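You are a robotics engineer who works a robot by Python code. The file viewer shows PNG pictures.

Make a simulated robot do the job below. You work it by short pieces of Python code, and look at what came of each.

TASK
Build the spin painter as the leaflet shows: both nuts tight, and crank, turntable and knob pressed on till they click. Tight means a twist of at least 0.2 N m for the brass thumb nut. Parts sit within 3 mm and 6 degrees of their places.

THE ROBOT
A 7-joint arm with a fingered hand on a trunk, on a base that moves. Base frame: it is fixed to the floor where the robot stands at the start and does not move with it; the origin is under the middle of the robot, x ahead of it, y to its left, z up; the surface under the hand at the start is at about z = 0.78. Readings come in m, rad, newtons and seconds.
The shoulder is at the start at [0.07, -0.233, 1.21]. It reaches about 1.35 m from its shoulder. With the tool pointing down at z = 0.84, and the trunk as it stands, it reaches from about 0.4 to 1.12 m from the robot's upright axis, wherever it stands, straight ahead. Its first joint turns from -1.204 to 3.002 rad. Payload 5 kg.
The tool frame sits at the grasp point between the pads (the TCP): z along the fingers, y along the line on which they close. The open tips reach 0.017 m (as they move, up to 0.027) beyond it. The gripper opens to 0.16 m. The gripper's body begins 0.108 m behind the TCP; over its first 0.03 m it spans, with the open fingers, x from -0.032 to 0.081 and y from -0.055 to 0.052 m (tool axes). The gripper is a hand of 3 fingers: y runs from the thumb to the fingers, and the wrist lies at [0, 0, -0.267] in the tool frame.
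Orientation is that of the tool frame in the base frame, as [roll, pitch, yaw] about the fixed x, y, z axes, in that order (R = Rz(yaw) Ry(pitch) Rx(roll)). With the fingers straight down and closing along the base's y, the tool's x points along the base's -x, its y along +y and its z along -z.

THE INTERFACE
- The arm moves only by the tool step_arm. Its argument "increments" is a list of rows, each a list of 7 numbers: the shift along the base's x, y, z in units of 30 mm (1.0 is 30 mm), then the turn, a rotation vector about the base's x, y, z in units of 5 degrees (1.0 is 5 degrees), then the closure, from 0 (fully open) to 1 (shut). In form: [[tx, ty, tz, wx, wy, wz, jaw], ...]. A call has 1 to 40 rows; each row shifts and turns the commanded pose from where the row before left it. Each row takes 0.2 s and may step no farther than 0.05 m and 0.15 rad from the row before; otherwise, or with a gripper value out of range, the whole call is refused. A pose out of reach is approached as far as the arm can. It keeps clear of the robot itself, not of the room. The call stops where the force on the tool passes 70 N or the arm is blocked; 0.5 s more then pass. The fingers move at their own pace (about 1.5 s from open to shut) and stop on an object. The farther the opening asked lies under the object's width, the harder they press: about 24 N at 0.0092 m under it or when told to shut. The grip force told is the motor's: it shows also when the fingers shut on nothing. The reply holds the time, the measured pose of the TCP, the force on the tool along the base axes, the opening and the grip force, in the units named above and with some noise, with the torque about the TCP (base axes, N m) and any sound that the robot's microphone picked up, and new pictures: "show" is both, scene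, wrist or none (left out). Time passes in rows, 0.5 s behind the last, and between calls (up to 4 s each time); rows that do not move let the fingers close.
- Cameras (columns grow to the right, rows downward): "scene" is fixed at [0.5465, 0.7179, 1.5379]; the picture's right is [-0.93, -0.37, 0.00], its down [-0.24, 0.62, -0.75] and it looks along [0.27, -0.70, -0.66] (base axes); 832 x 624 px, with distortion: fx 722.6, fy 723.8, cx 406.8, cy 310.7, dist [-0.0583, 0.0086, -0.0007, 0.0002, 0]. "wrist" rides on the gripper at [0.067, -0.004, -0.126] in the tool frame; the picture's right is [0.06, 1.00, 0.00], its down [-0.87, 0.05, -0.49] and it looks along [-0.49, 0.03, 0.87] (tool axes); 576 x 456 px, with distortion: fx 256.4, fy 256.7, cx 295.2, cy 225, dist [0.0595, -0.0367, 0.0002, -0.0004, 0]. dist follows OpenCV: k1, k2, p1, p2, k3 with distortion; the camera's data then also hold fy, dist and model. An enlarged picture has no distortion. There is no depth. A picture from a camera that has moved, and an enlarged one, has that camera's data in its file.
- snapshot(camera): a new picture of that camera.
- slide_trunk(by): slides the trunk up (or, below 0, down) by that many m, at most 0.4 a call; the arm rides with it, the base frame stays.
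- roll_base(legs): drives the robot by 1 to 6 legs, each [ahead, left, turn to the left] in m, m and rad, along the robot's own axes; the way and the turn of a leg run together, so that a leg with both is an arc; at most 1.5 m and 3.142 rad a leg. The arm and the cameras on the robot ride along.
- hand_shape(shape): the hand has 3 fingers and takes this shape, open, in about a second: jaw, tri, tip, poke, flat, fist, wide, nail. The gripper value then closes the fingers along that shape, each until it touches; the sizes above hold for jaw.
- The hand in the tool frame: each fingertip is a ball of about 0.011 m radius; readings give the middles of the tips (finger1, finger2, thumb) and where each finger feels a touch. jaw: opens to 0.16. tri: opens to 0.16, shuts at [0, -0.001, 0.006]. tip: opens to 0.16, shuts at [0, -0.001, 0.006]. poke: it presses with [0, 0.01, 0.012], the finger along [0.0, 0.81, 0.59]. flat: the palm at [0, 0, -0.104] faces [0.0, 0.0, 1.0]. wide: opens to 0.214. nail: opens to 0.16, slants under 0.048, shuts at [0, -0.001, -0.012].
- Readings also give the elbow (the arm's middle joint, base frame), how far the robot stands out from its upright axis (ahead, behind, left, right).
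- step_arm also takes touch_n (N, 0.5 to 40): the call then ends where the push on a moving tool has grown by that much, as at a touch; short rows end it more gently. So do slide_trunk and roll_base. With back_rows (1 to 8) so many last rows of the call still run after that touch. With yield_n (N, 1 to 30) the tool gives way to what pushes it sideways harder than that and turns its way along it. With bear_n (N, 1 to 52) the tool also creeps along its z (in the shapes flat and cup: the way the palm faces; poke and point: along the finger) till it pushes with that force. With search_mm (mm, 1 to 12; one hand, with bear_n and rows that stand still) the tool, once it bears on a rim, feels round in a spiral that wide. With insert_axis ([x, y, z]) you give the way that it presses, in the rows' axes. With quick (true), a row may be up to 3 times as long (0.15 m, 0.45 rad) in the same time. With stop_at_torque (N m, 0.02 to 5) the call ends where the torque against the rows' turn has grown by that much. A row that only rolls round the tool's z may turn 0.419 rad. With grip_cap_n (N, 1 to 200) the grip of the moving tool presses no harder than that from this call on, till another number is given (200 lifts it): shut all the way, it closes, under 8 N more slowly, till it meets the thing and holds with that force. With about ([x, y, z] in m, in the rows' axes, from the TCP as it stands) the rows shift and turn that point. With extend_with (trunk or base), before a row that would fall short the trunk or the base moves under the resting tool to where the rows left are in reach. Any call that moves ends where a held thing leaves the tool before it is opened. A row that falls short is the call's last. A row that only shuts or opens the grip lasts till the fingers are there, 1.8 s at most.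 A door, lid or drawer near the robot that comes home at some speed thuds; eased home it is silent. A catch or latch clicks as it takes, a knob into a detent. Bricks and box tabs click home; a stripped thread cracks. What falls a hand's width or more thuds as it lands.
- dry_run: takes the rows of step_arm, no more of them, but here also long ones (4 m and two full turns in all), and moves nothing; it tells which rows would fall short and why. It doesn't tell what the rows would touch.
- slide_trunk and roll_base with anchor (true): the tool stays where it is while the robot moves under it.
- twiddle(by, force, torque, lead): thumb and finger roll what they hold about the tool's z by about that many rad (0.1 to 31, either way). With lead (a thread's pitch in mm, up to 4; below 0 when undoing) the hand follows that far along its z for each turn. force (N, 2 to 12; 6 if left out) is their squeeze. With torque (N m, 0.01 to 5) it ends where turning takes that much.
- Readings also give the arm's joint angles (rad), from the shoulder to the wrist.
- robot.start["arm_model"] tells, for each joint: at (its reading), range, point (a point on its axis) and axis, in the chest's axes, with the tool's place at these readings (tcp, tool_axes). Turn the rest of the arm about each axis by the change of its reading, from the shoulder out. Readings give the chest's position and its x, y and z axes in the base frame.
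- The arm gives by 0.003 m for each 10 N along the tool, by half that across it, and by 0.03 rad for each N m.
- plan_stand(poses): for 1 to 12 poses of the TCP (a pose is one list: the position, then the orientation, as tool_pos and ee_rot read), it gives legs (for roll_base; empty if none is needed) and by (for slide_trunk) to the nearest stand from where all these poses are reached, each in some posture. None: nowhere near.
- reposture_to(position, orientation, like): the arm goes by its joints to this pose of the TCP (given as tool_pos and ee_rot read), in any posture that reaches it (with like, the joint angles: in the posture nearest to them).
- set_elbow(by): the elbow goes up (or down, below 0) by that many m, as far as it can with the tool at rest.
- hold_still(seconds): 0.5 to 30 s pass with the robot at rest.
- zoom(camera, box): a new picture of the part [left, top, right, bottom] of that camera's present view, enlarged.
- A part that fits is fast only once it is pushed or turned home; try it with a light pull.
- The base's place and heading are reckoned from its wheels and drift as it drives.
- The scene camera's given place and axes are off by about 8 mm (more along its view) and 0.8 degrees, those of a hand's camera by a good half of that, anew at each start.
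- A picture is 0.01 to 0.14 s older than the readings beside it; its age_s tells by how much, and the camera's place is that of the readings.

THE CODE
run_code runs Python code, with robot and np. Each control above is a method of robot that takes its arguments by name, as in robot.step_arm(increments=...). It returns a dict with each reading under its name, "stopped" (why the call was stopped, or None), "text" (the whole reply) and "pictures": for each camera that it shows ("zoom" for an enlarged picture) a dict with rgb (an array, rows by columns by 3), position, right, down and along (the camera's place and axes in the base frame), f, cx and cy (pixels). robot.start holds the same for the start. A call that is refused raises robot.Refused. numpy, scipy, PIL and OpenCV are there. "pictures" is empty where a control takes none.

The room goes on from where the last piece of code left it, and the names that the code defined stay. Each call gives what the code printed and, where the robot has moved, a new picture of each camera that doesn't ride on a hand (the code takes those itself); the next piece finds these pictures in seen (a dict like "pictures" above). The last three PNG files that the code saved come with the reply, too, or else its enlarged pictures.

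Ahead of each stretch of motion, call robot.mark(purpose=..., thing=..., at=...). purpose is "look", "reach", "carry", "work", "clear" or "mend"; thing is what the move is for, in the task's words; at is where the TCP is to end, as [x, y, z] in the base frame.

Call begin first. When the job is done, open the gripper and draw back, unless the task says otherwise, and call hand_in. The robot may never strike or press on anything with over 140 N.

Request:
begin()

```text
The code runs in /workdir/runs/start0.
t: 0.0
tool_pos: [0.7998, -0.0374, 1.0215]
ee_rot: [-3.14, -0.002, 3.139]
ft_force: [0.1, -0.1, -0.1]
ft_torque: [-0.03, 0.01, 0.0]
gripper_width: 0.1598
grasp_force: 0.0
shape: jaw
fingertips: [[0.015, 0.0897, 0.0073], [-0.0146, 0.0898, 0.0067], [0.0002, -0.0917, 0.0052]]
joint angles: [1.97, 0.367, -1.815, 1.613, -1.463, 0.363, 1.22]
elbow: [0.568, -0.4012, 1.4094]
trunk travel left (down, up): [-0.6, 0.34]
robot x, y, heading: [0.0023, 0.0015, -0.001]
stands out: [0.859, 0.28, 0.28, 0.491]
chest position: [0.0068, -0.0034, 1.2099]
chest axes: [[1.0, 0.0, -0.0051], [0.0, 1.0, 0.0026], [0.0051, -0.0026, 1.0]]
at 0 s; pictures: scene
```

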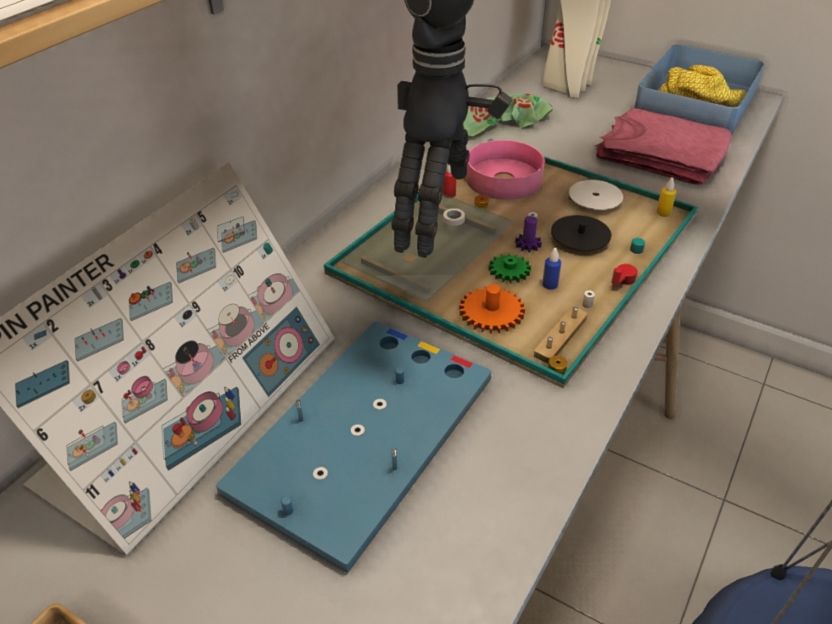

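```python
from PIL import Image
import cv2, json
def sv(p,name):
    Image.fromarray(p['rgb']).save(name)
print({k:(v if k not in('pictures',) else list(v.keys())) for k,v in robot.start.items()})
r=robot.snapshot(camera='wrist'); sv(r['pictures']['wrist'],'w0.png'); W0=r['pictures']['wrist']
print({k:v for k,v in W0.items() if k!='rgb'})
r=robot.zoom(camera='scene',box=[0,160,340,560]); sv(r['pictures']['zoom'],'z0.png'); print(r['pictures']['zoom']['rgb'].shape)
r=robot.zoom(camera='scene',box=[320,130,710,400]); sv(r['pictures']['zoom'],'z1.png')
```

```text
{'stopped': None, 'text': 't: 0.0\ntool_pos: [0.7998, -0.0374, 1.0215]\nee_rot: [-3.14, -0.002, 3.139]\nft_force: [0.1, -0.1, -0.1]\nft_torque: [-0.03, 0.01, 0.0]\ngripper_width: 0.1598\ngrasp_force: 0.0\nshape: jaw\nfingertips: [[0.015, 0.0897, 0.0073], [-0.0146, 0.0898, 0.0067], [0.0002, -0.0917, 0.0052]]\njoint angles: [1.97, 0.367, -1.815, 1.613, -1.463, 0.363, 1.22]\nelbow: [0.568, -0.4012, 1.4094]\ntrunk travel left (down, up): [-0.6, 0.34]\nrobot x, y, heading: [0.0023, 0.0015, -0.001]\nstands out: [0.859, 0.28, 0.28, 0.491]\nchest position: [0.0068, -0.0034, 1.2099]\nchest axes: [[1.0, 0.0, -0.0051], [0.0, 1.0, 0.0026], [0.0051, -0.0026, 1.0]]', 't': 0.0, 'tool_pos': [0.7998, -0.0374, 1.0215], 'ee_rot': [-3.14, -0.002, 3.139], 'ft_force': [0.1, -0.1, -0.1], 'ft_torque': [-0.03, 0.01, 0.0], 'gripper_width': 0.1598, 'grasp_force': 0.0, 'shape': 'jaw', 'fingertips': [[0.015, 0.0897, 0.0073], [-0.0146, 0.0898, 0.0067], [0.0002, -0.0917, 0.0052]], 'joint angles': [1.97, 0.367, -1.815, 1.613, -1.463, 0.363, 1.22], 'elbow': [0.568, -0.4012, 1.4094], 'trunk travel left (down, up)': [-0.6, 0.34], 'robot x, y, heading': [0.0023, 0.0015, -0.001], 'stands out': [0.859, 0.28, 0.28, 0.491], 'chest position': [0.0068, -0.0034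, 1.2099], 'chest axes': [[1.0, 0.0, -0.0051], [0.0, 1.0, 0.0026], [0.0051, -0.0026, 1.0]], 'pictures': ['scene', 'wrist'], 'arm_model': {'at': [1.96995, 0.36652, -1.81427, 1.61251, -1.46189, 0.36268, 1.22068], 'range': [[-1.15192, 2.96706], [-0.40143, 2.56563], [-2.56563, 2.56563], [0.03491, 2.51327], [-1.46608, 1.46608], [-2.00713, 2.00713], [-3.00197, 3.00197]], 'point': [[0.0638, -0.1421, 0.0013], [0.0638, -0.23, 0.0015], [0.2084, -0.2902, 0.0635], [0.5615, -0.3966, 0.2049], [0.755, -0.0184, 0.1752], [0.7872, -0.0303, 0.0874], [0.7877, -0.0305, 0.0324]], 'axis': [[0.0, -1.0, 0.0026], [0.3933, -0.0024, -0.9194], [0.8583, -0.3574, 0.3682], [-0.3023, 0.2276, 0.9257], [0.8749, -0.3193, 0.3642], [0.3433, 0.9392, -0.0013], [0.009, -0.0047, -0.9999]], 'slides': [False, False, False, False, False, False, False], 'tcp': [0.7896, -0.0315, -0.1793], 'tool_axes': [[-1.0, 0.0003, -0.009], [0.0003, 1.0, -0.0047], [0.009, -0.0047, -0.9999]]}}
{'position': array([ 0.733 , -0.0409,  1.146 ]), 'right': array([-6.170e-02,  9.981e-01, -7.000e-04]), 'down': array([0.8696, 0.0541, 0.4908]), 'along': array([ 0.4899,  0.0297, -0.8713]), 'f': 256.4, 'cx': 295.2, 'cy': 225.0, 'fy': 256.7, 'dist': array([ 0.0595, -0.0367,  0.0002, -0.0004,  0.    ]), 'model': 'radial', 'age_s': 0.048}
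(627, 832, 3)
at 0 s; pictures: w0.png, z0.png, z1.png
```

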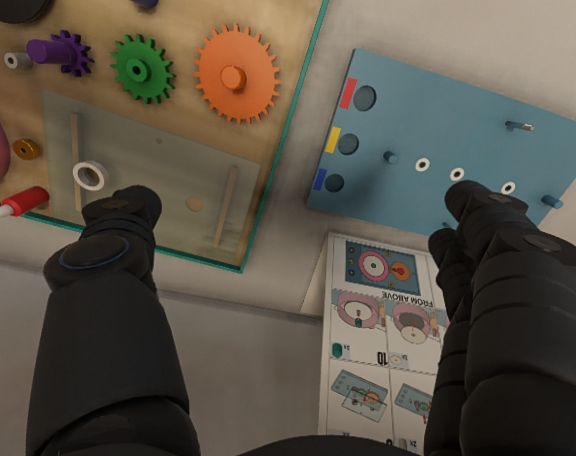

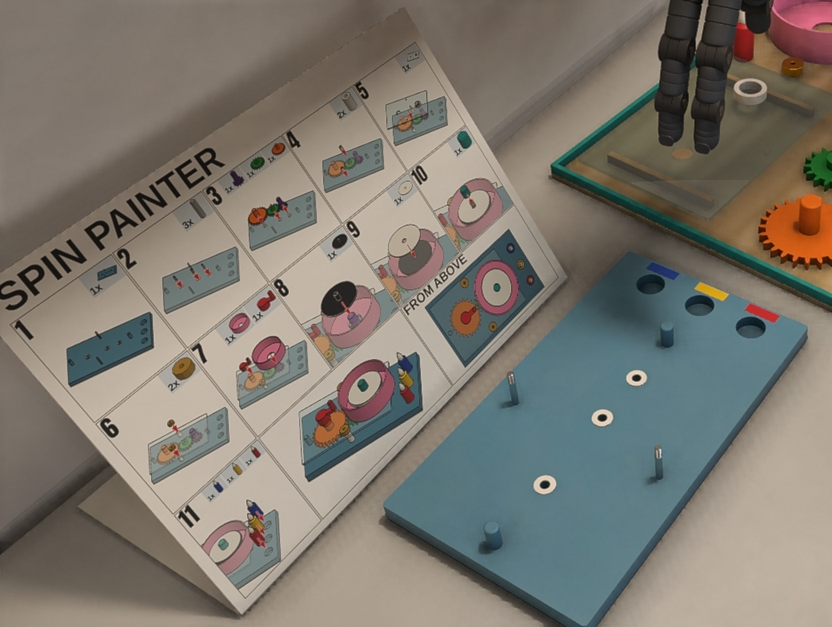

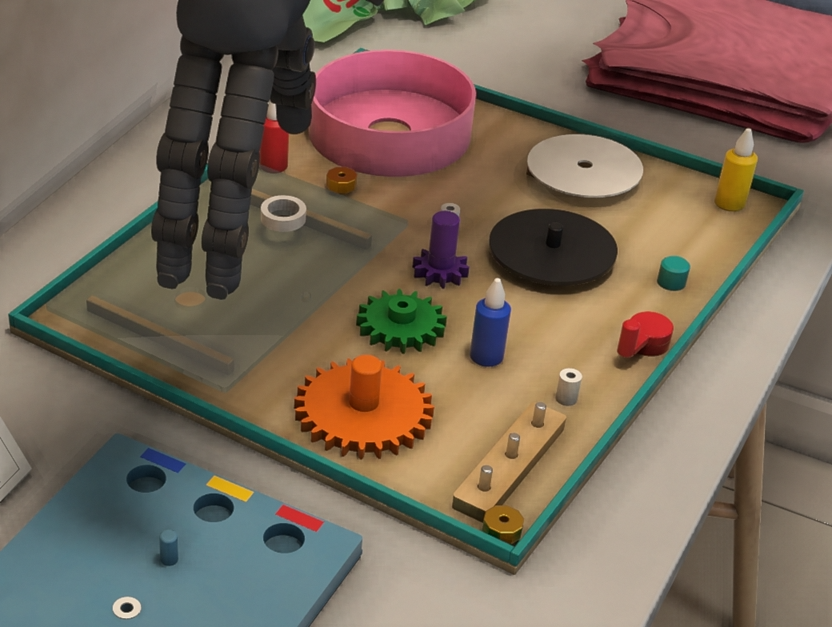

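```python
def Z(cam,box,name=None):
    r=robot.zoom(camera=cam,box=box); p=r['pictures']['zoom']
    if name: sv(p,name)
    return p
p=Z('scene',[0,280,140,410],'z0.png'); print({k:v for k,v in p.items() if k!='rgb'},p['rgb'].shape)
Z('scene',[95,220,235,340],'z1.png')
Z('scene',[170,170,310,290],'z2.png')
```

```text
{'position': array([0.5465, 0.7179, 1.5379]), 'right': array([-0.931 , -0.3651,  0.    ]), 'down': array([-0.2413,  0.6152, -0.7506]), 'along': array([ 0.274 , -0.6987, -0.6608]), 'f': 3424.6, 'cx': 2036.9, 'cy': 147.0, 'age_s': 0.078} (627, 832, 3)
at 0 s; pictures: z0.png, z1.png, z2.png
```

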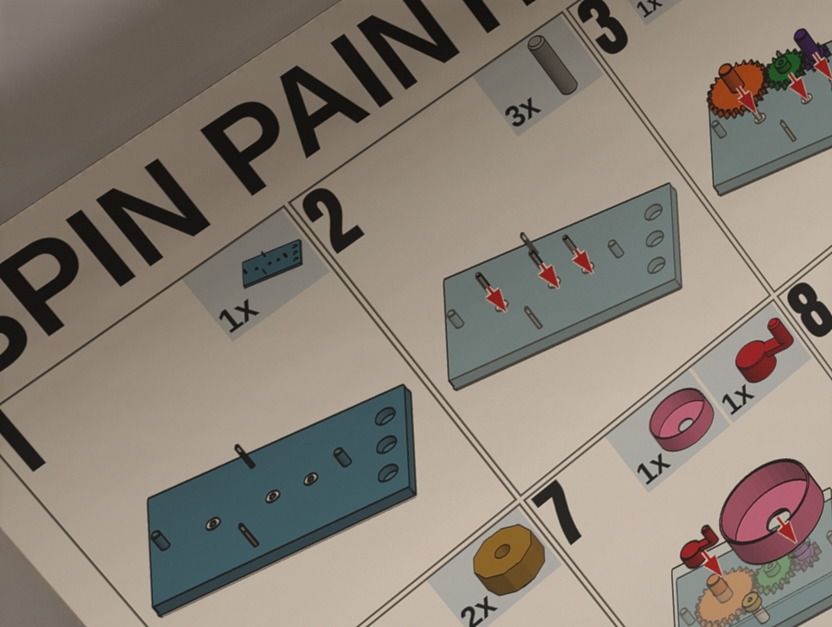

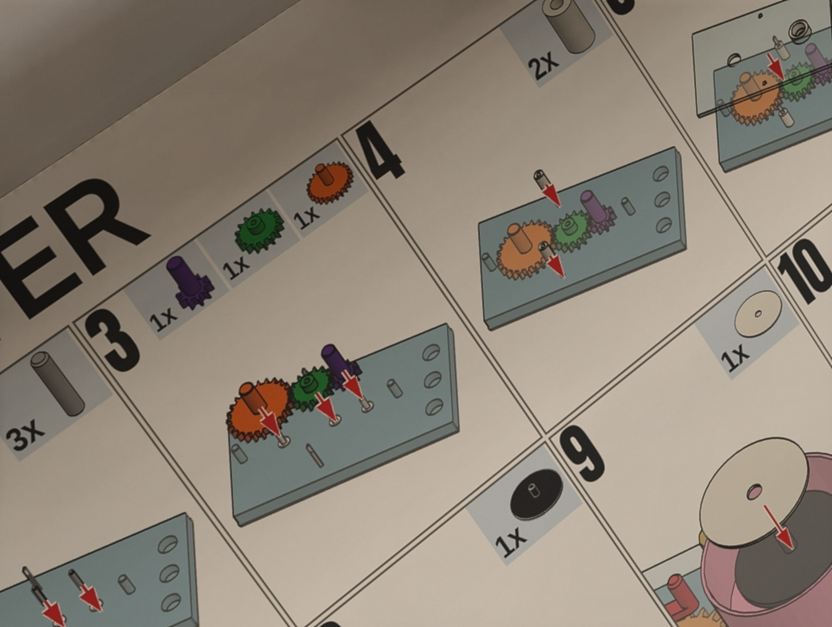

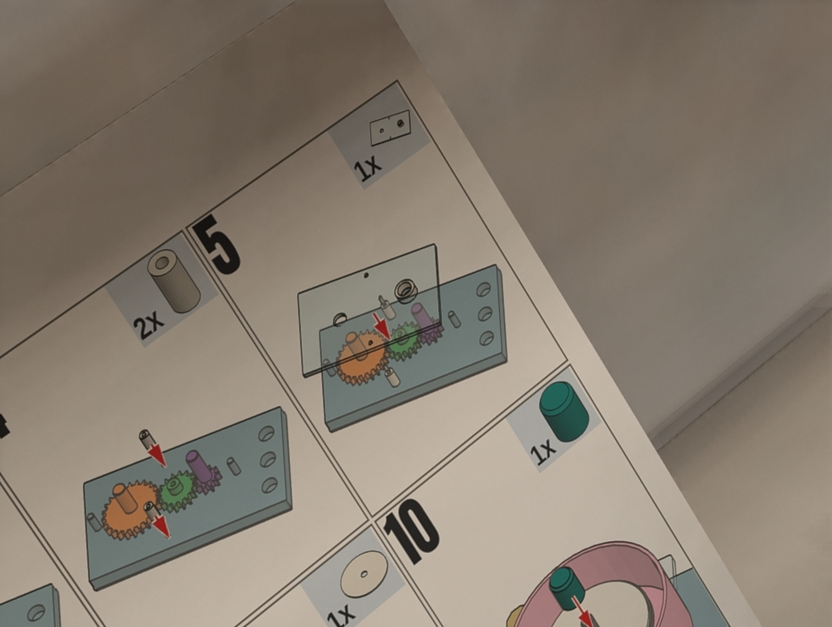

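```python
Z('scene',[30,370,170,490],'z0.png')
Z('scene',[130,300,270,410],'z1.png')
Z('scene',[210,250,340,400],'z2.png')
```

```text
at 0 s; pictures: z0.png, z1.png, z2.png
```

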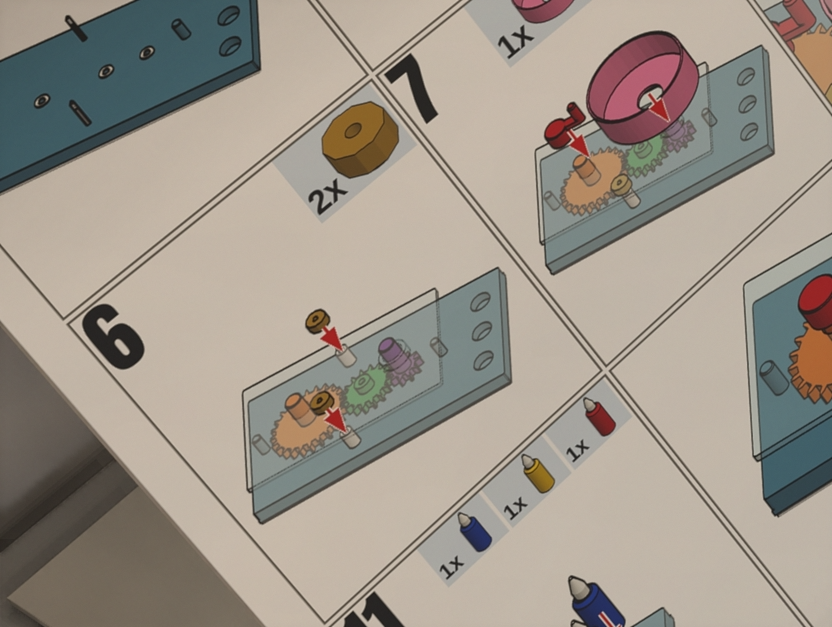

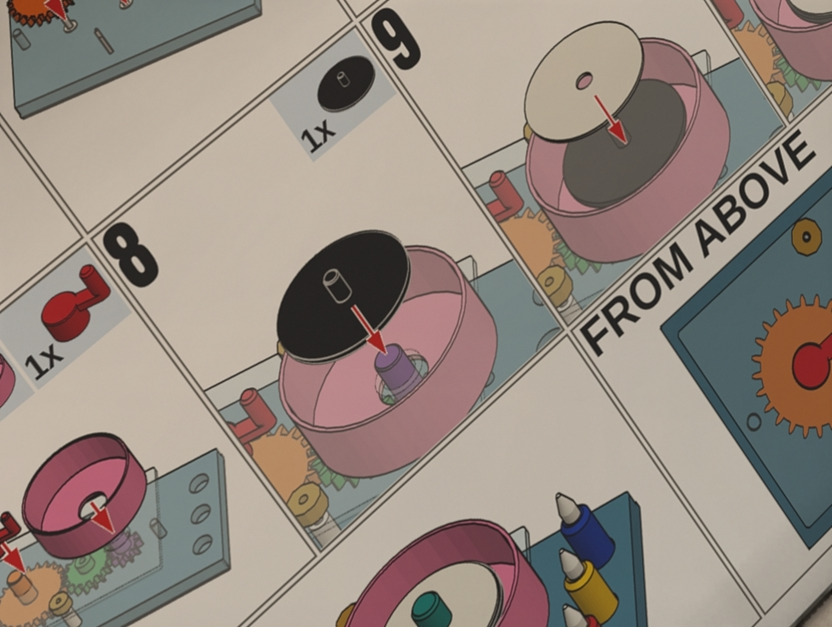

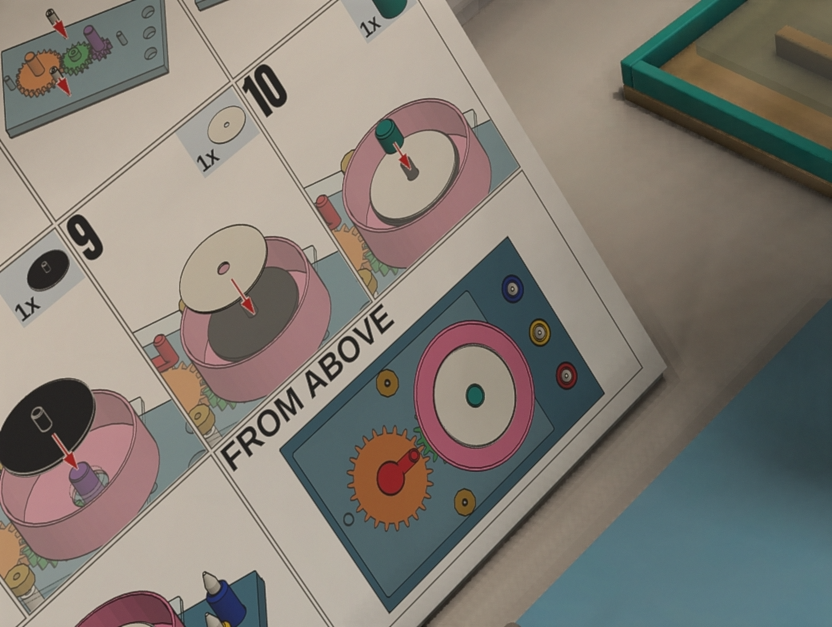

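```python
Z('scene',[145,375,265,475],'z0.png')
Z('scene',[70,460,190,560],'z1.png')
Z('scene',[225,300,335,405],'z2.png')
```

```text
at 0 s; pictures: z0.png, z1.png, z2.png
```

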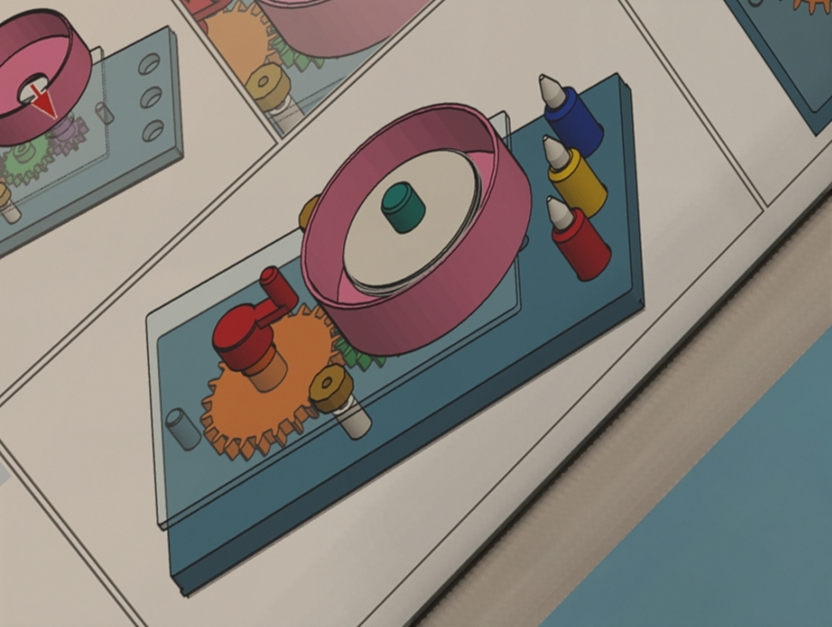

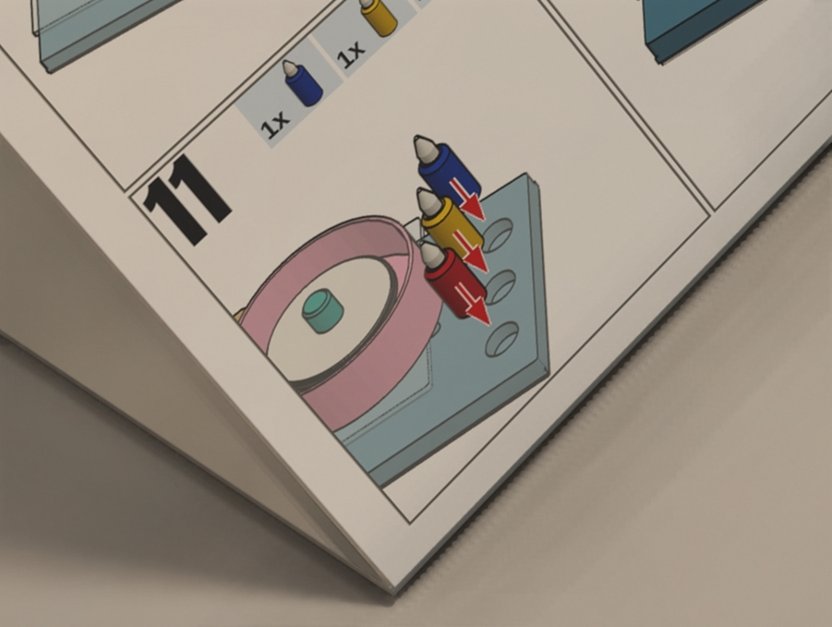

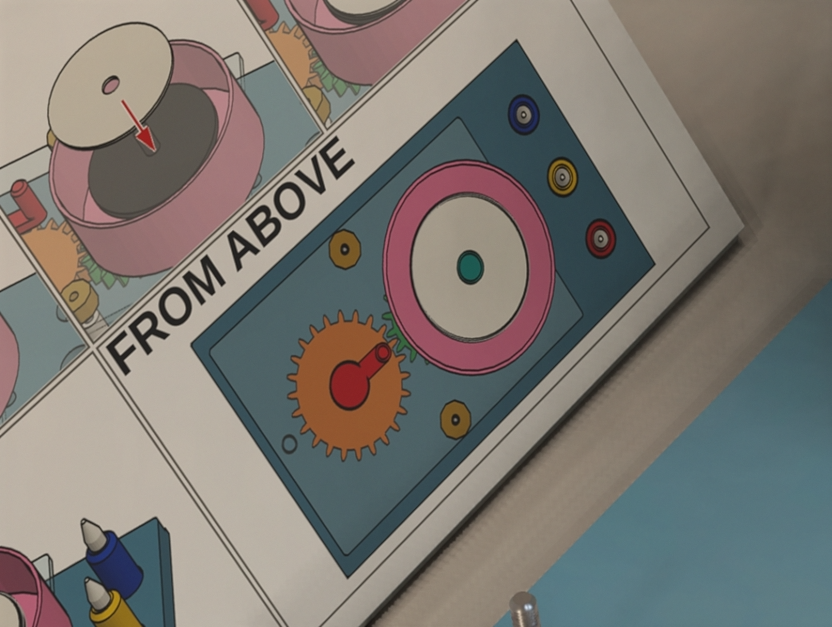

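```python
Z('scene',[510,270,650,385],'z0.png')
Z('scene',[440,200,580,340],'z1.png')
Z('scene',[550,165,700,295],'z2.png')
```

```text
at 0 s; pictures: z0.png, z1.png, z2.png
```

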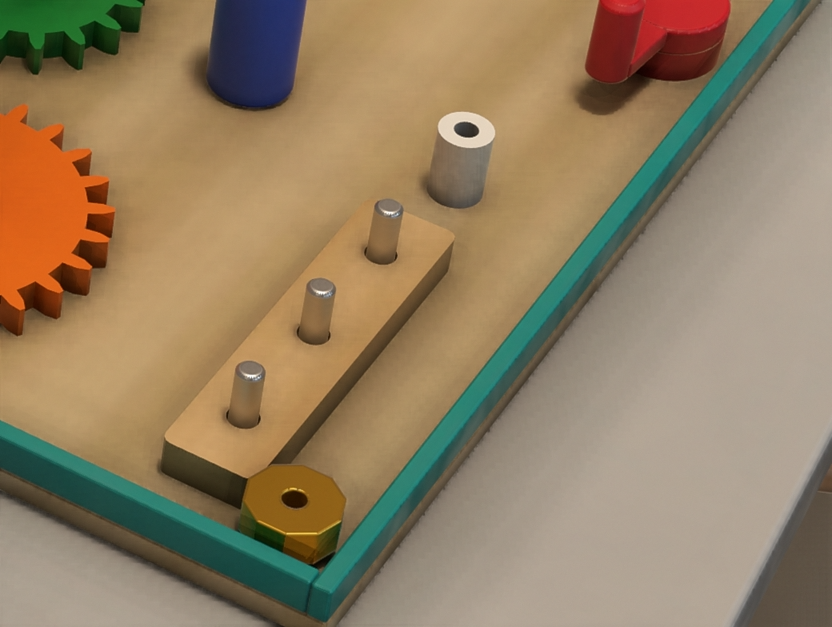

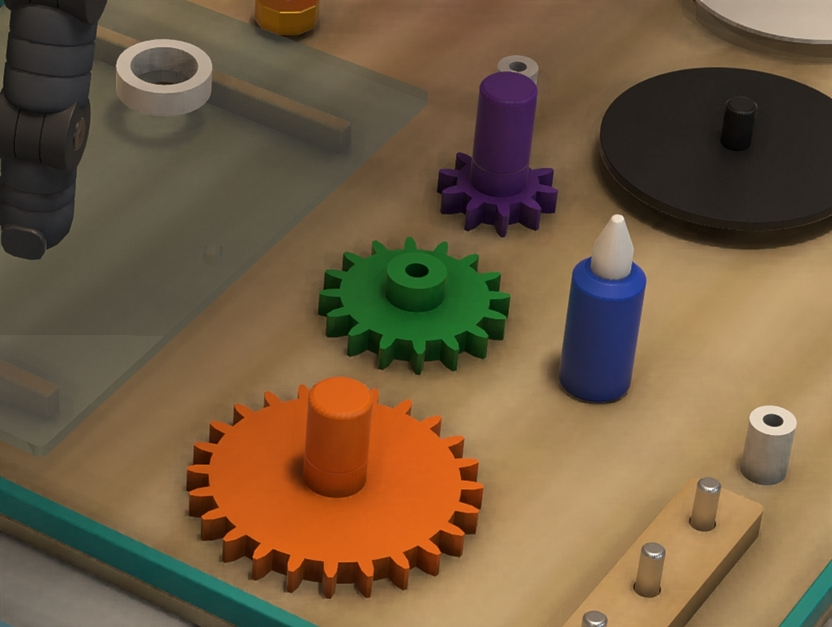

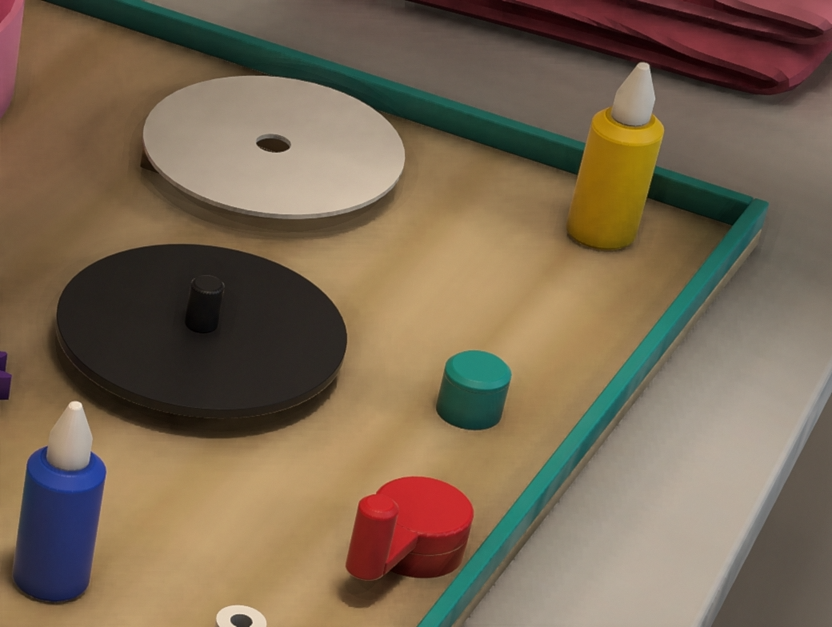

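```python
Z('scene',[320,180,520,320],'z0.png')
Z('scene',[425,125,565,235],'z1.png')
Z('scene',[270,350,440,530],'z2.png')
```

```text
at 0 s; pictures: z0.png, z1.png, z2.png
```

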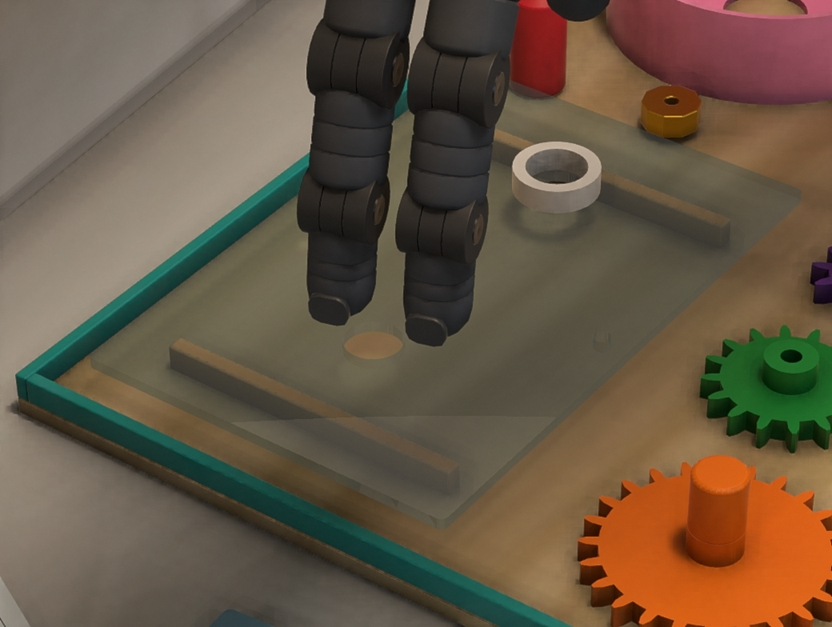

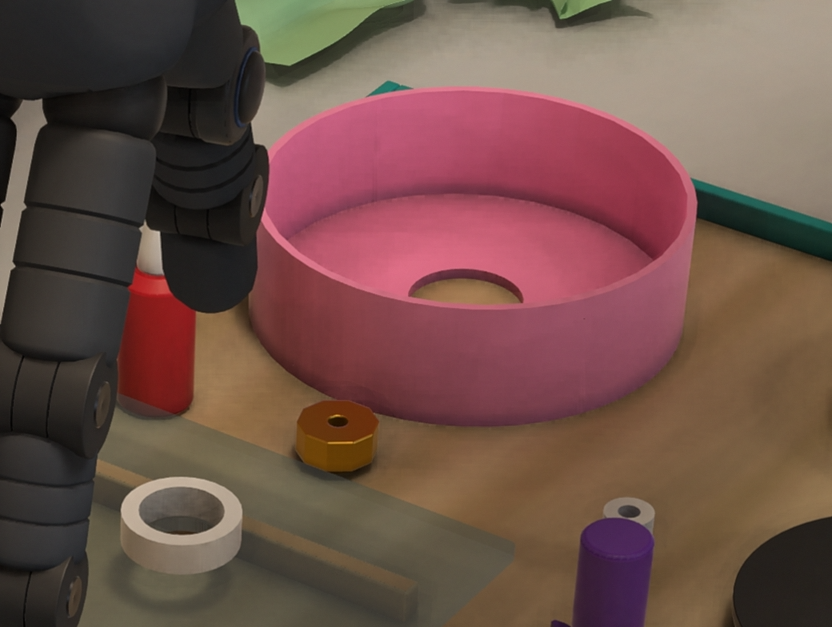

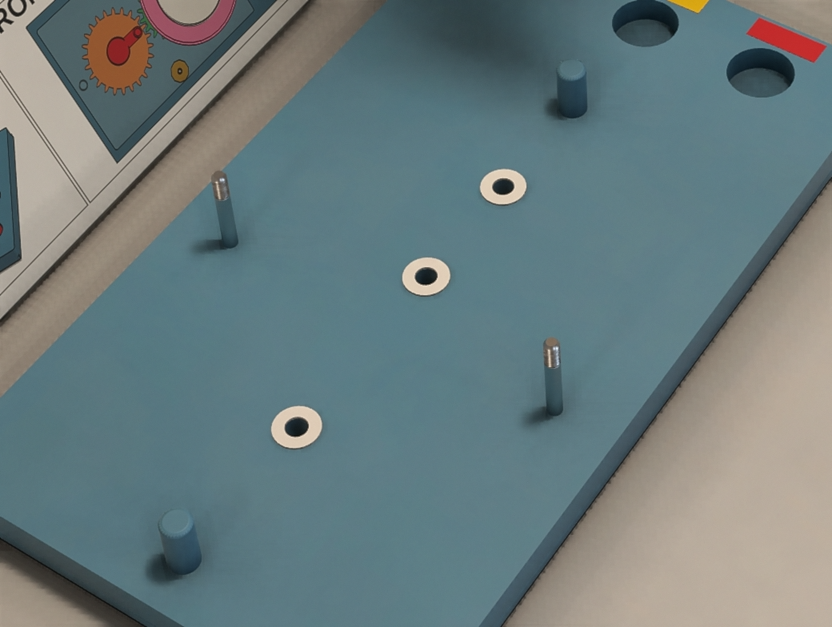

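```python
PW=[]
PW.append(Z('wrist',[300,40,576,250],'z0.png'))
PW.append(Z('wrist',[0,0,300,280],'z1.png'))
for p in PW: print({k:v for k,v in p.items() if k!='rgb'},p['rgb'].shape)
S0=robot.snapshot(camera='scene')['pictures']['scene']
print({k:v for k,v in S0.items() if k!='rgb'})
```

```text
{'position': array([ 0.733 , -0.0409,  1.146 ]), 'right': array([-6.170e-02,  9.981e-01, -7.000e-04]), 'down': array([0.8696, 0.0541, 0.4908]), 'along': array([ 0.4899,  0.0297, -0.8713]), 'f': 529.1, 'cx': -9.9, 'cy': 394.1, 'age_s': 0.048} (454, 576, 3)
{'position': array([ 0.733 , -0.0409,  1.146 ]), 'right': array([-6.170e-02,  9.981e-01, -7.000e-04]), 'down': array([0.8696, 0.0541, 0.4908]), 'along': array([ 0.4899,  0.0297, -0.8713]), 'f': 392.6, 'cx': 527.2, 'cy': 370.4, 'age_s': 0.048} (454, 576, 3)
{'position': array([0.5465, 0.7179, 1.5379]), 'right': array([-0.931 , -0.3651,  0.    ]), 'down': array([-0.2413,  0.6152, -0.7506]), 'along': array([ 0.274 , -0.6987, -0.6608]), 'f': 722.6, 'cx': 406.8, 'cy': 310.7, 'fy': 723.8, 'dist': array([-0.0583,  0.0086, -0.0007,  0.0002,  0.    ]), 'model': 'radial', 'age_s': 0.078}
at 0 s; pictures: z0.png, z1.png
```

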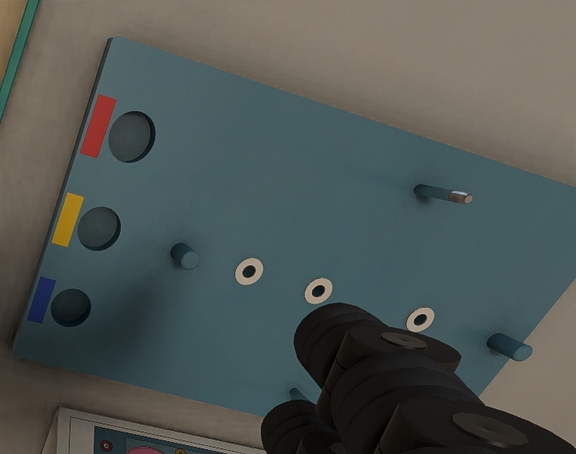

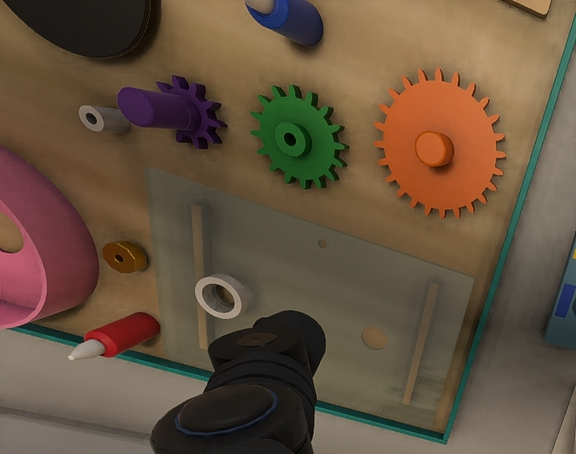

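```python
from scipy.spatial.transform import Rotation as Rot
from scipy.optimize import least_squares
def Rc(p): return np.array([p['right'],p['down'],p['along']]).T
def nrm(p,u,v):
    if 'dist' in p and p.get('dist') is not None:
        K=np.array([[p['f'],0,p['cx']],[0,p.get('fy',p['f']),p['cy']],[0,0,1]])
        q=cv2.undistortPoints(np.array([[[u,v]]],float),K,np.array(p['dist']))[0,0]
        return np.array([q[0],q[1],1.])
    return np.array([(u-p['cx'])/p['f'],(v-p['cy'])/p['f'],1.])
def ray0(p,u,v):
    d=Rc(p)@nrm(p,u,v); return np.array(p['position']),d/np.linalg.norm(d)
def tri(rays):
    A=np.zeros((3,3));b=np.zeros(3)
    for o,d in rays:
        M=np.eye(3)-np.outer(d,d);A+=M;b+=M@o
    X=np.linalg.solve(A,b)
    return X,[np.linalg.norm((np.eye(3)-np.outer(d,d))@(X-o)) for o,d in rays]
def onz(r,z):
    o,d=r; return o+d*(z-o[2])/d[2]
pairs={'h_pur':((380,404),(422,164)),'h_grn':((357.5,430),(457,174)),'h_org':((320.5,473),(508,188)),
'wr':((454,371),(365,98)),'wy':((421,357),(348,143)),'wb':((389,343),(334,183)),'green':((510,260),(136,70)),'ring':((454,214),(88,176)),'nut2':((481.5,199),(22,149)),'org':((493,289),(232,77))}
for k,(a,b) in pairs.items():
    X,e=tri([ray0(S0,*a),ray0(W0,*b)]); print(k,X.round(4),np.round(e,4))
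```

```text
h_pur [0.8179 0.1321 0.8058] [0.0032 0.0032]
h_grn [0.8285 0.183  0.805 ] [0.0037 0.0037]
h_org [0.844  0.2603 0.8037] [0.0041 0.0041]
wr [0.7447 0.0409 0.808 ] [0.0034 0.0034]
wy [0.797  0.0302 0.8068] [0.0026 0.0026]
wb [0.8508 0.0199 0.8069] [0.0028 0.0028]
green [ 0.7339 -0.2092  0.8266] [0.0032 0.0032]
ring [ 0.8528 -0.2858  0.8391] [0.0002 0.0002]
nut2 [ 0.8257 -0.3597  0.832 ] [0.0008 0.0008]
org [ 0.7334 -0.1048  0.8469] [0.0028 0.0028]
at 0 s; pictures: none, as the robot has not moved
```

```python
for nm,uv in dict(wall1=(10,485),wall2=(400,170),edge1=(520,620),edge2=(780,95),leafL=(126,553),leafR=(334,340),corner1=(346,571),corner2=(218,494),trayc1=(565,385),trayc2=(326,272),trayc3=(696,213)).items():
    print(nm,onz(ray0(S0,*uv),0.78).round(3))
for uv in [(0,66),(160,0),(0,38),(100,0),(215,10),(230,165)]:
    o,d=ray0(S0,*uv)
    print(uv,[(o+d*(x-o[0])/d[0]).round(3) for x in (0.8,0.85,0.9,0.95,1.0,1.05,1.1)])
Z('scene',[0,0,260,180],'z0.png')
Z('scene',[380,0,540,270],'z1.png')
```

```text
wall1 [1.207 0.411 0.78 ]
wall2 [ 1.032 -0.482  0.78 ]
edge1 [0.563 0.341 0.78 ]
edge2 [ 0.296 -1.17   0.78 ]
leafL [1.009 0.432 0.78 ]
leafR [0.939 0.019 0.78 ]
corner1 [0.762 0.357 0.78 ]
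corner2 [0.953 0.322 0.78 ]
trayc1 [ 0.592 -0.017  0.78 ]
trayc2 [ 1.024 -0.126  0.78 ]
trayc3 [ 0.452 -0.544  0.78 ]
(0, 66) [array([0.8  , 0.519, 1.424]), array([0.85 , 0.48 , 1.402]), array([0.9  , 0.441, 1.38 ]), array([0.95 , 0.402, 1.357]), array([1.   , 0.363, 1.335]), array([1.05 , 0.323, 1.312]), array([1.1  , 0.284, 1.29 ])]
(160, 0) [array([0.8  , 0.415, 1.418]), array([0.85 , 0.355, 1.394]), array([0.9  , 0.295, 1.37 ]), array([0.95 , 0.235, 1.347]), array([1.   , 0.176, 1.323]), array([1.05 , 0.116, 1.299]), array([1.1  , 0.056, 1.275])]
(0, 38) [array([0.8  , 0.515, 1.434]), array([0.85 , 0.475, 1.414]), array([0.9  , 0.435, 1.393]), array([0.95 , 0.395, 1.373]), array([1.   , 0.355, 1.352]), array([1.05 , 0.314, 1.332]), array([1.1  , 0.274, 1.311])]
(100, 0) [array([0.8  , 0.456, 1.43 ]), array([0.85 , 0.404, 1.409]), array([0.9  , 0.352, 1.388]), array([0.95 , 0.301, 1.367]), array([1.   , 0.249, 1.346]), array([1.05 , 0.197, 1.324]), array([1.1  , 0.146, 1.303])]
(215, 10) [array([0.8  , 0.37 , 1.398]), array([0.85 , 0.301, 1.371]), array([0.9  , 0.233, 1.343]), array([0.95 , 0.164, 1.316]), array([1.   , 0.095, 1.288]), array([1.05 , 0.027, 1.261]), array([ 1.1  , -0.042,  1.233])]
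(230, 165) [array([0.8  , 0.381, 1.304]), array([0.85 , 0.315, 1.258]), array([0.9  , 0.248, 1.212]), array([0.95 , 0.182, 1.166]), array([1.   , 0.115, 1.12 ]), array([1.05 , 0.049, 1.074]), array([ 1.1  , -0.018,  1.028])]
at 0 s; pictures: z0.png, z1.png
```

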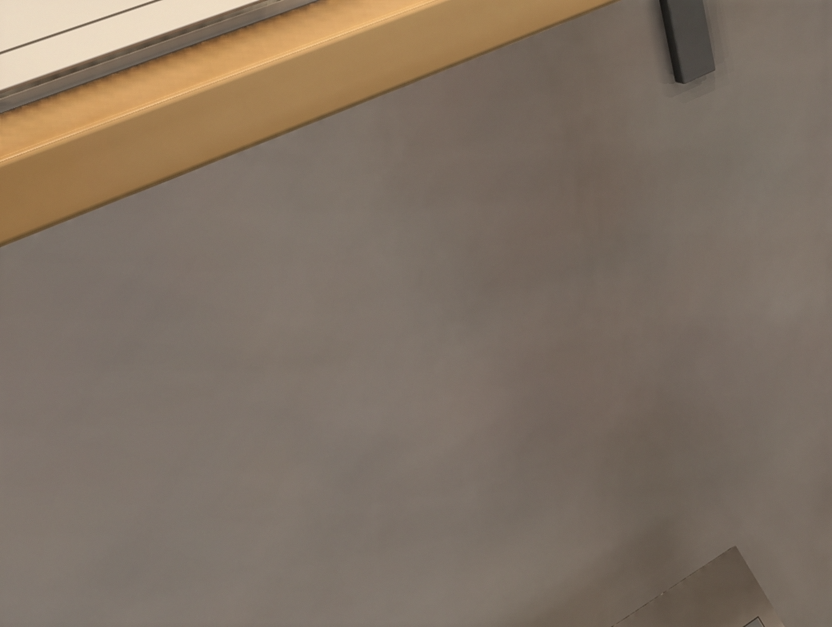

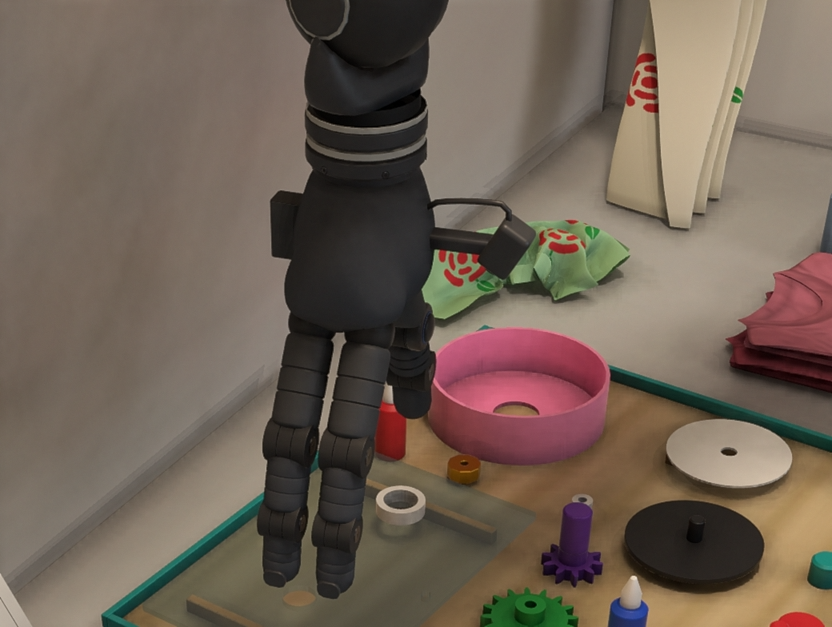

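```python
from scipy.ndimage import map_coordinates, gaussian_filter
CAL={'scene':np.zeros(6),'wrist':np.zeros(6)}
def pose(p,cal=None):
    c=(cal or CAL)[p['cam']]; R=Rc(p); u,_,vt=np.linalg.svd(R); R=u@vt
    return np.array(p['position'])+R@c[:3], R@Rot.from_rotvec(c[3:]).as_matrix()
def ray(p,u,v):
    o,R=pose(p); d=R@nrm(p,u,v); return o,d/np.linalg.norm(d)
def proj(p,X):
    o,R=pose(p); q=(np.atleast_2d(X)-o)@R; x=q[:,0]/q[:,2]; y=q[:,1]/q[:,2]
    if p.get('dist') is not None:
        k1,k2,p1,p2,k3=p['dist']; r2=x*x+y*y; g=1+k1*r2+k2*r2*r2
        x,y=x*g+2*p1*x*y+p2*(r2+2*x*x), y*g+p1*(r2+2*y*y)+2*p2*x*y
    out=np.stack([p['f']*x+p['cx'],p.get('fy',p['f'])*y+p['cy']],1)
    return out[0] if np.ndim(X)==1 else out
FULL={}
def snap(cam,name=None):
    p=robot.snapshot(camera=cam)['pictures'][cam]; p['cam']=cam; FULL[cam]=p
    if name: sv(p,name)
    return p
def Z(cam,box,name=None):
    p=robot.zoom(camera=cam,box=[float(b) for b in box])['pictures']['zoom']; p['cam']=cam
    if name: sv(p,name)
    return p
def ZA(cam,X,mag=6,name=None):
    W,H=(832,624) if cam=='scene' else (576,456)
    u,v=proj(FULL[cam],np.array(X,float)) if len(X)==3 else X
    w,h=W/mag,H/mag
    l=min(max(u-w/2,0),W-w); t=min(max(v-h/2,0),H-h)
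    return Z(cam,[round(l),round(t),round(l+w),round(t+h)],name)
def circ(c,r,a): return np.stack([c[0]+r*np.cos(a),c[1]+r*np.sin(a),c[2]+0*a],1)
def fitc(p,c,r,w=0.0015,arc=None,sign=0,it=3,fixr=False,n=90,sig=1.0):
    # horizontal circle at height c[2]; returns centre, radius, rms, inliers
    im=gaussian_filter(p['rgb'].astype(float),(sig,sig,0)); c=np.array(c,float)
    a=np.linspace(0,2*np.pi,n,endpoint=False) if arc is None else np.concatenate([np.radians(np.linspace(x,y,max(6,int(n*abs(y-x)/360)))) for x,y in arc])
    for k in range(it):
        ww=w*(1 if k==0 else 0.5); s=np.linspace(-ww,ww,41)
        P=np.stack([proj(p,circ(c,r+d,a)) for d in s],1)
        val=np.stack([map_coordinates(im[...,ch],[P[...,1],P[...,0]],order=1,mode='nearest') for ch in range(3)],-1)
        g=np.gradient(val,axis=1); G=np.linalg.norm(g,axis=2) if sign==0 else sign*g.sum(2)
        j=np.clip(G.argmax(1),1,39); i=np.arange(len(a)); y0,y1,y2=G[i,j-1],G[i,j],G[i,j+1]
        dj=np.clip(0.5*(y0-y2)/(y0-2*y1+y2-1e-9),-1,1); rr=r+s[j]+dj*(s[1]-s[0])
        Q=np.stack([c[0]+rr*np.cos(a),c[1]+rr*np.sin(a)],1)
        f=lambda x:np.linalg.norm(Q-x[:2],axis=1)-(r if fixr else x[2])
        so=least_squares(f,[c[0],c[1],r],loss='cauchy',f_scale=max(ww/10,0.0001),x_scale=1e-3); c[:2]=so.x[:2]
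        if not fixr: r=so.x[2]
    e=f(so.x); return c,r,float(np.median(np.abs(e))),np.c_[Q,np.full(len(Q),c[2])]
def tile(p,circs=(),pts=(),ctr=None,half=None,size=276,label=''):
    im=p['rgb'].copy(); H,W=im.shape[:2]
    if ctr is None: ctr=(W/2,H/2)
    if half is None: half=min(W,H)/2
    s=size/(2*half); M=np.array([[s,0,size/2-s*ctr[0]],[0,s,size/2-s*ctr[1]]])
    o=cv2.warpAffine(im,M,(size,size),flags=cv2.INTER_CUBIC)
    T=lambda q:(np.atleast_2d(q)@M[:,:2].T+M[:,2])
    for c,r in circs:
        for q in T(proj(p,circ(c,r,np.linspace(0,6.283,36,endpoint=False)))): cv2.circle(o,(int(q[0]*16),int(q[1]*16)),14,(0,255,0),-1,cv2.LINE_AA,4)
    for X in pts:
        q=T(proj(p,np.array(X)))[0]; cv2.drawMarker(o,(int(round(q[0])),int(round(q[1]))),(255,0,255),cv2.MARKER_CROSS,9,1)
    cv2.putText(o,label,(3,14),0,0.45,(255,255,0),1,cv2.LINE_AA); return o
def mont(ts,name,cols=4):
    while len(ts)%cols: ts=ts+[np.zeros_like(ts[0])]
    Image.fromarray(np.vstack([np.hstack(ts[i:i+cols]) for i in range(0,len(ts),cols)])).save(name)
OBS=[]
def meas(cam,name,c,r,w=0.0015,mag=6,**kw):
    p=ZA(cam,c,mag); c2,r2,e,Q=fitc(p,c,r,w,**kw); uv=proj(p,c2)
    o=dict(name=name,cam=cam,position=np.array(p['position']),right=p['right'],down=p['down'],along=p['along'],n=nrm(p,*uv)[:2],r=r2,c=c2,e=e,dist_=np.linalg.norm(c2-pose(p)[0]))
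    half=max(np.abs(proj(p,circ(c2,r2,np.linspace(0,6.28,20)))-uv).max()*1.7,20)
    return o,tile(p,[(c2,r2)],[c2],uv,half,label=name+' '+cam[0]+' r%.2f e%.2f'%(r2*1e3,e*1e3))
S0=snap('scene'); W0=snap('wrist')
L={'h_pur':((380,404),(422,164),0.805,0.0075),'h_grn':((357.5,430),(457,174),0.805,0.0075),'h_org':((320.5,473),(508,188),0.805,0.0075),
'wr':((454,371),(365,98),0.805,0.0115),'wy':((421,357),(348,143),0.805,0.0115),'wb':((389,343),(334,183),0.805,0.0115),
'green':((510,259.5),(136,70),0.823,0.0035),'ring':((454,214),(88,176),0.83,0.0165),'nut2':((481.5,199),(22,149),0.82,0.003),'sp2':((531,215),(10,61),0.82,0.003)}
ts=[];tmp=[]
for k,(a,b,z,r) in L.items():
    for cam,uv in (('scene',a),('wrist',b)):
        o,t=meas(cam,k,onz(ray(FULL[cam],*uv),z),r,w=0.002); ts.append(t); tmp.append(o)
mont(ts,'m0.png',5)
```

```text
at 0 s; pictures: m0.png
```

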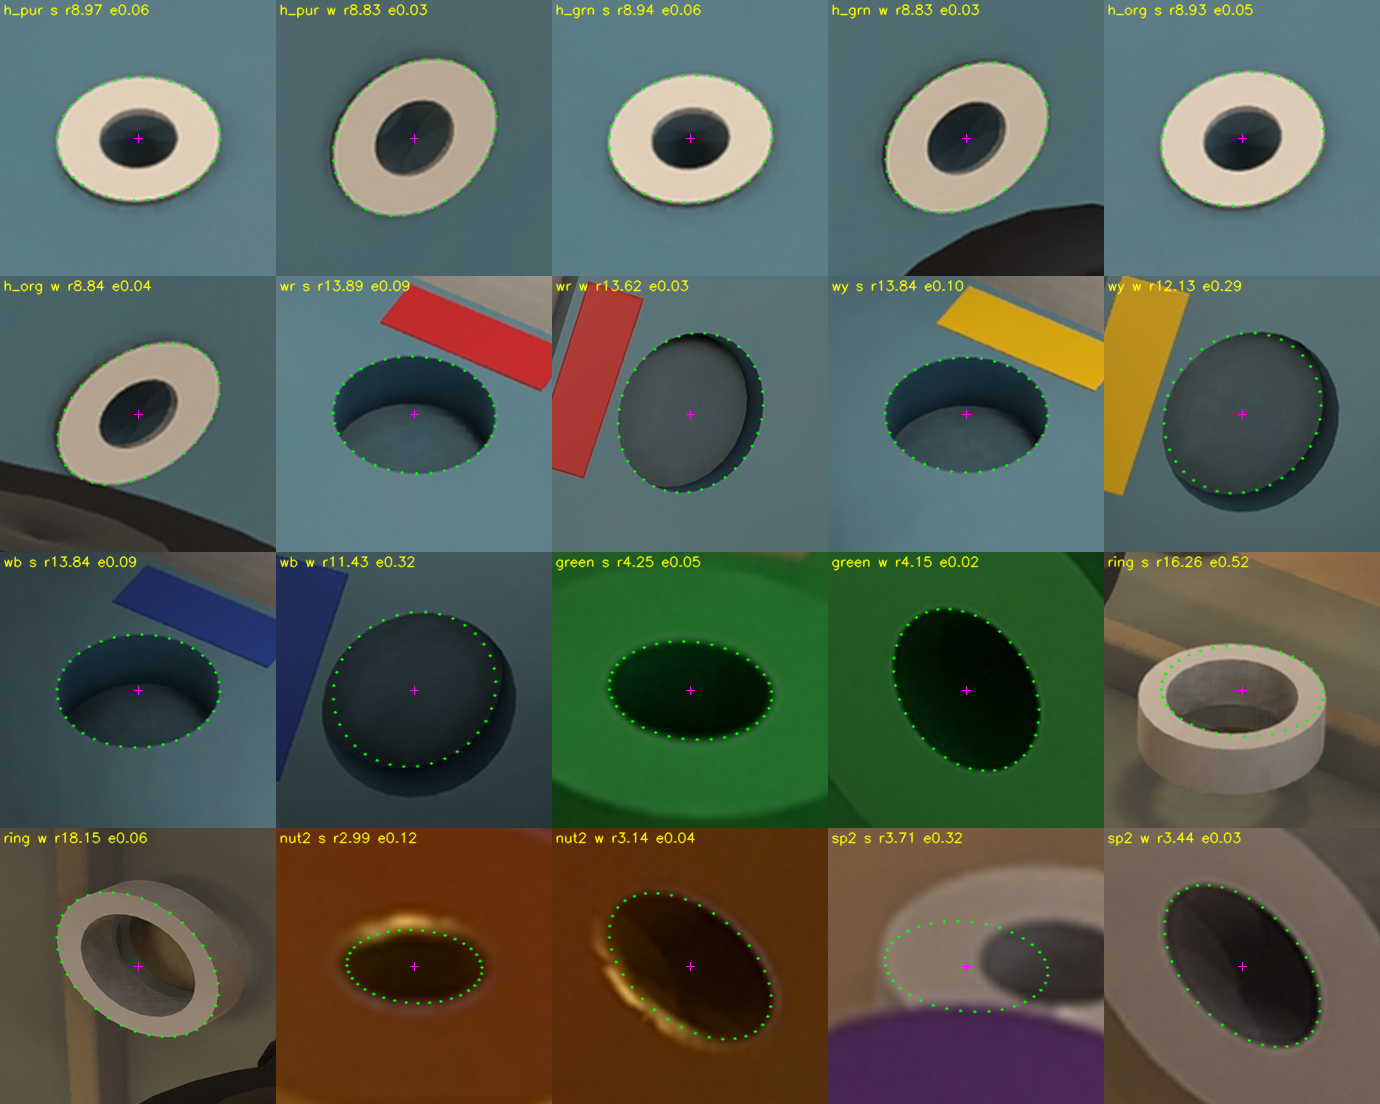

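```python
D={(o['name'],o['cam']):o for o in tmp}
ts=[]
def redo(nm,cam,dc,r,w=0.0015,**kw):
    o,t=meas(cam,nm,D[(nm,cam)]['c']+np.array(dc),r,w=w,**kw); D[(nm,cam)]=o; ts.append(t)
redo('wy','wrist',[0.001,0.001,0],0.0136,0.0012)
redo('wb','wrist',[0.002,0.0005,0],0.0136,0.0012)
redo('ring','scene',[0.0025,0.0015,0],0.0185,0.002,sign=-1)
redo('sp2','scene',[-0.0043,-0.001,0],0.0035,0.0015,sign=1)
for k,(uv,z,r,sg) in {'sp1':((589.3,294.2),0.82,0.0035,1),'nut1':((558.5,361.5),0.805,0.003,0),'paper':((595.8,194),0.805,0.006,1),'ax1':((550.5,338.5),0.82,0.0036,0),'ax2':((563.3,323.3),0.82,0.0036,0),'ax3':((575.5,308.5),0.82,0.0036,0),'knob':((638,241.5),0.81,0.010,0)}.items():
    o,t=meas('scene',k,onz(ray(S0,*uv),z),r,w=0.002,sign=sg); D[(k,'scene')]=o; ts.append(t)
mont(ts,'m0.png',4)
```

```text
at 0 s; pictures: m0.png
```

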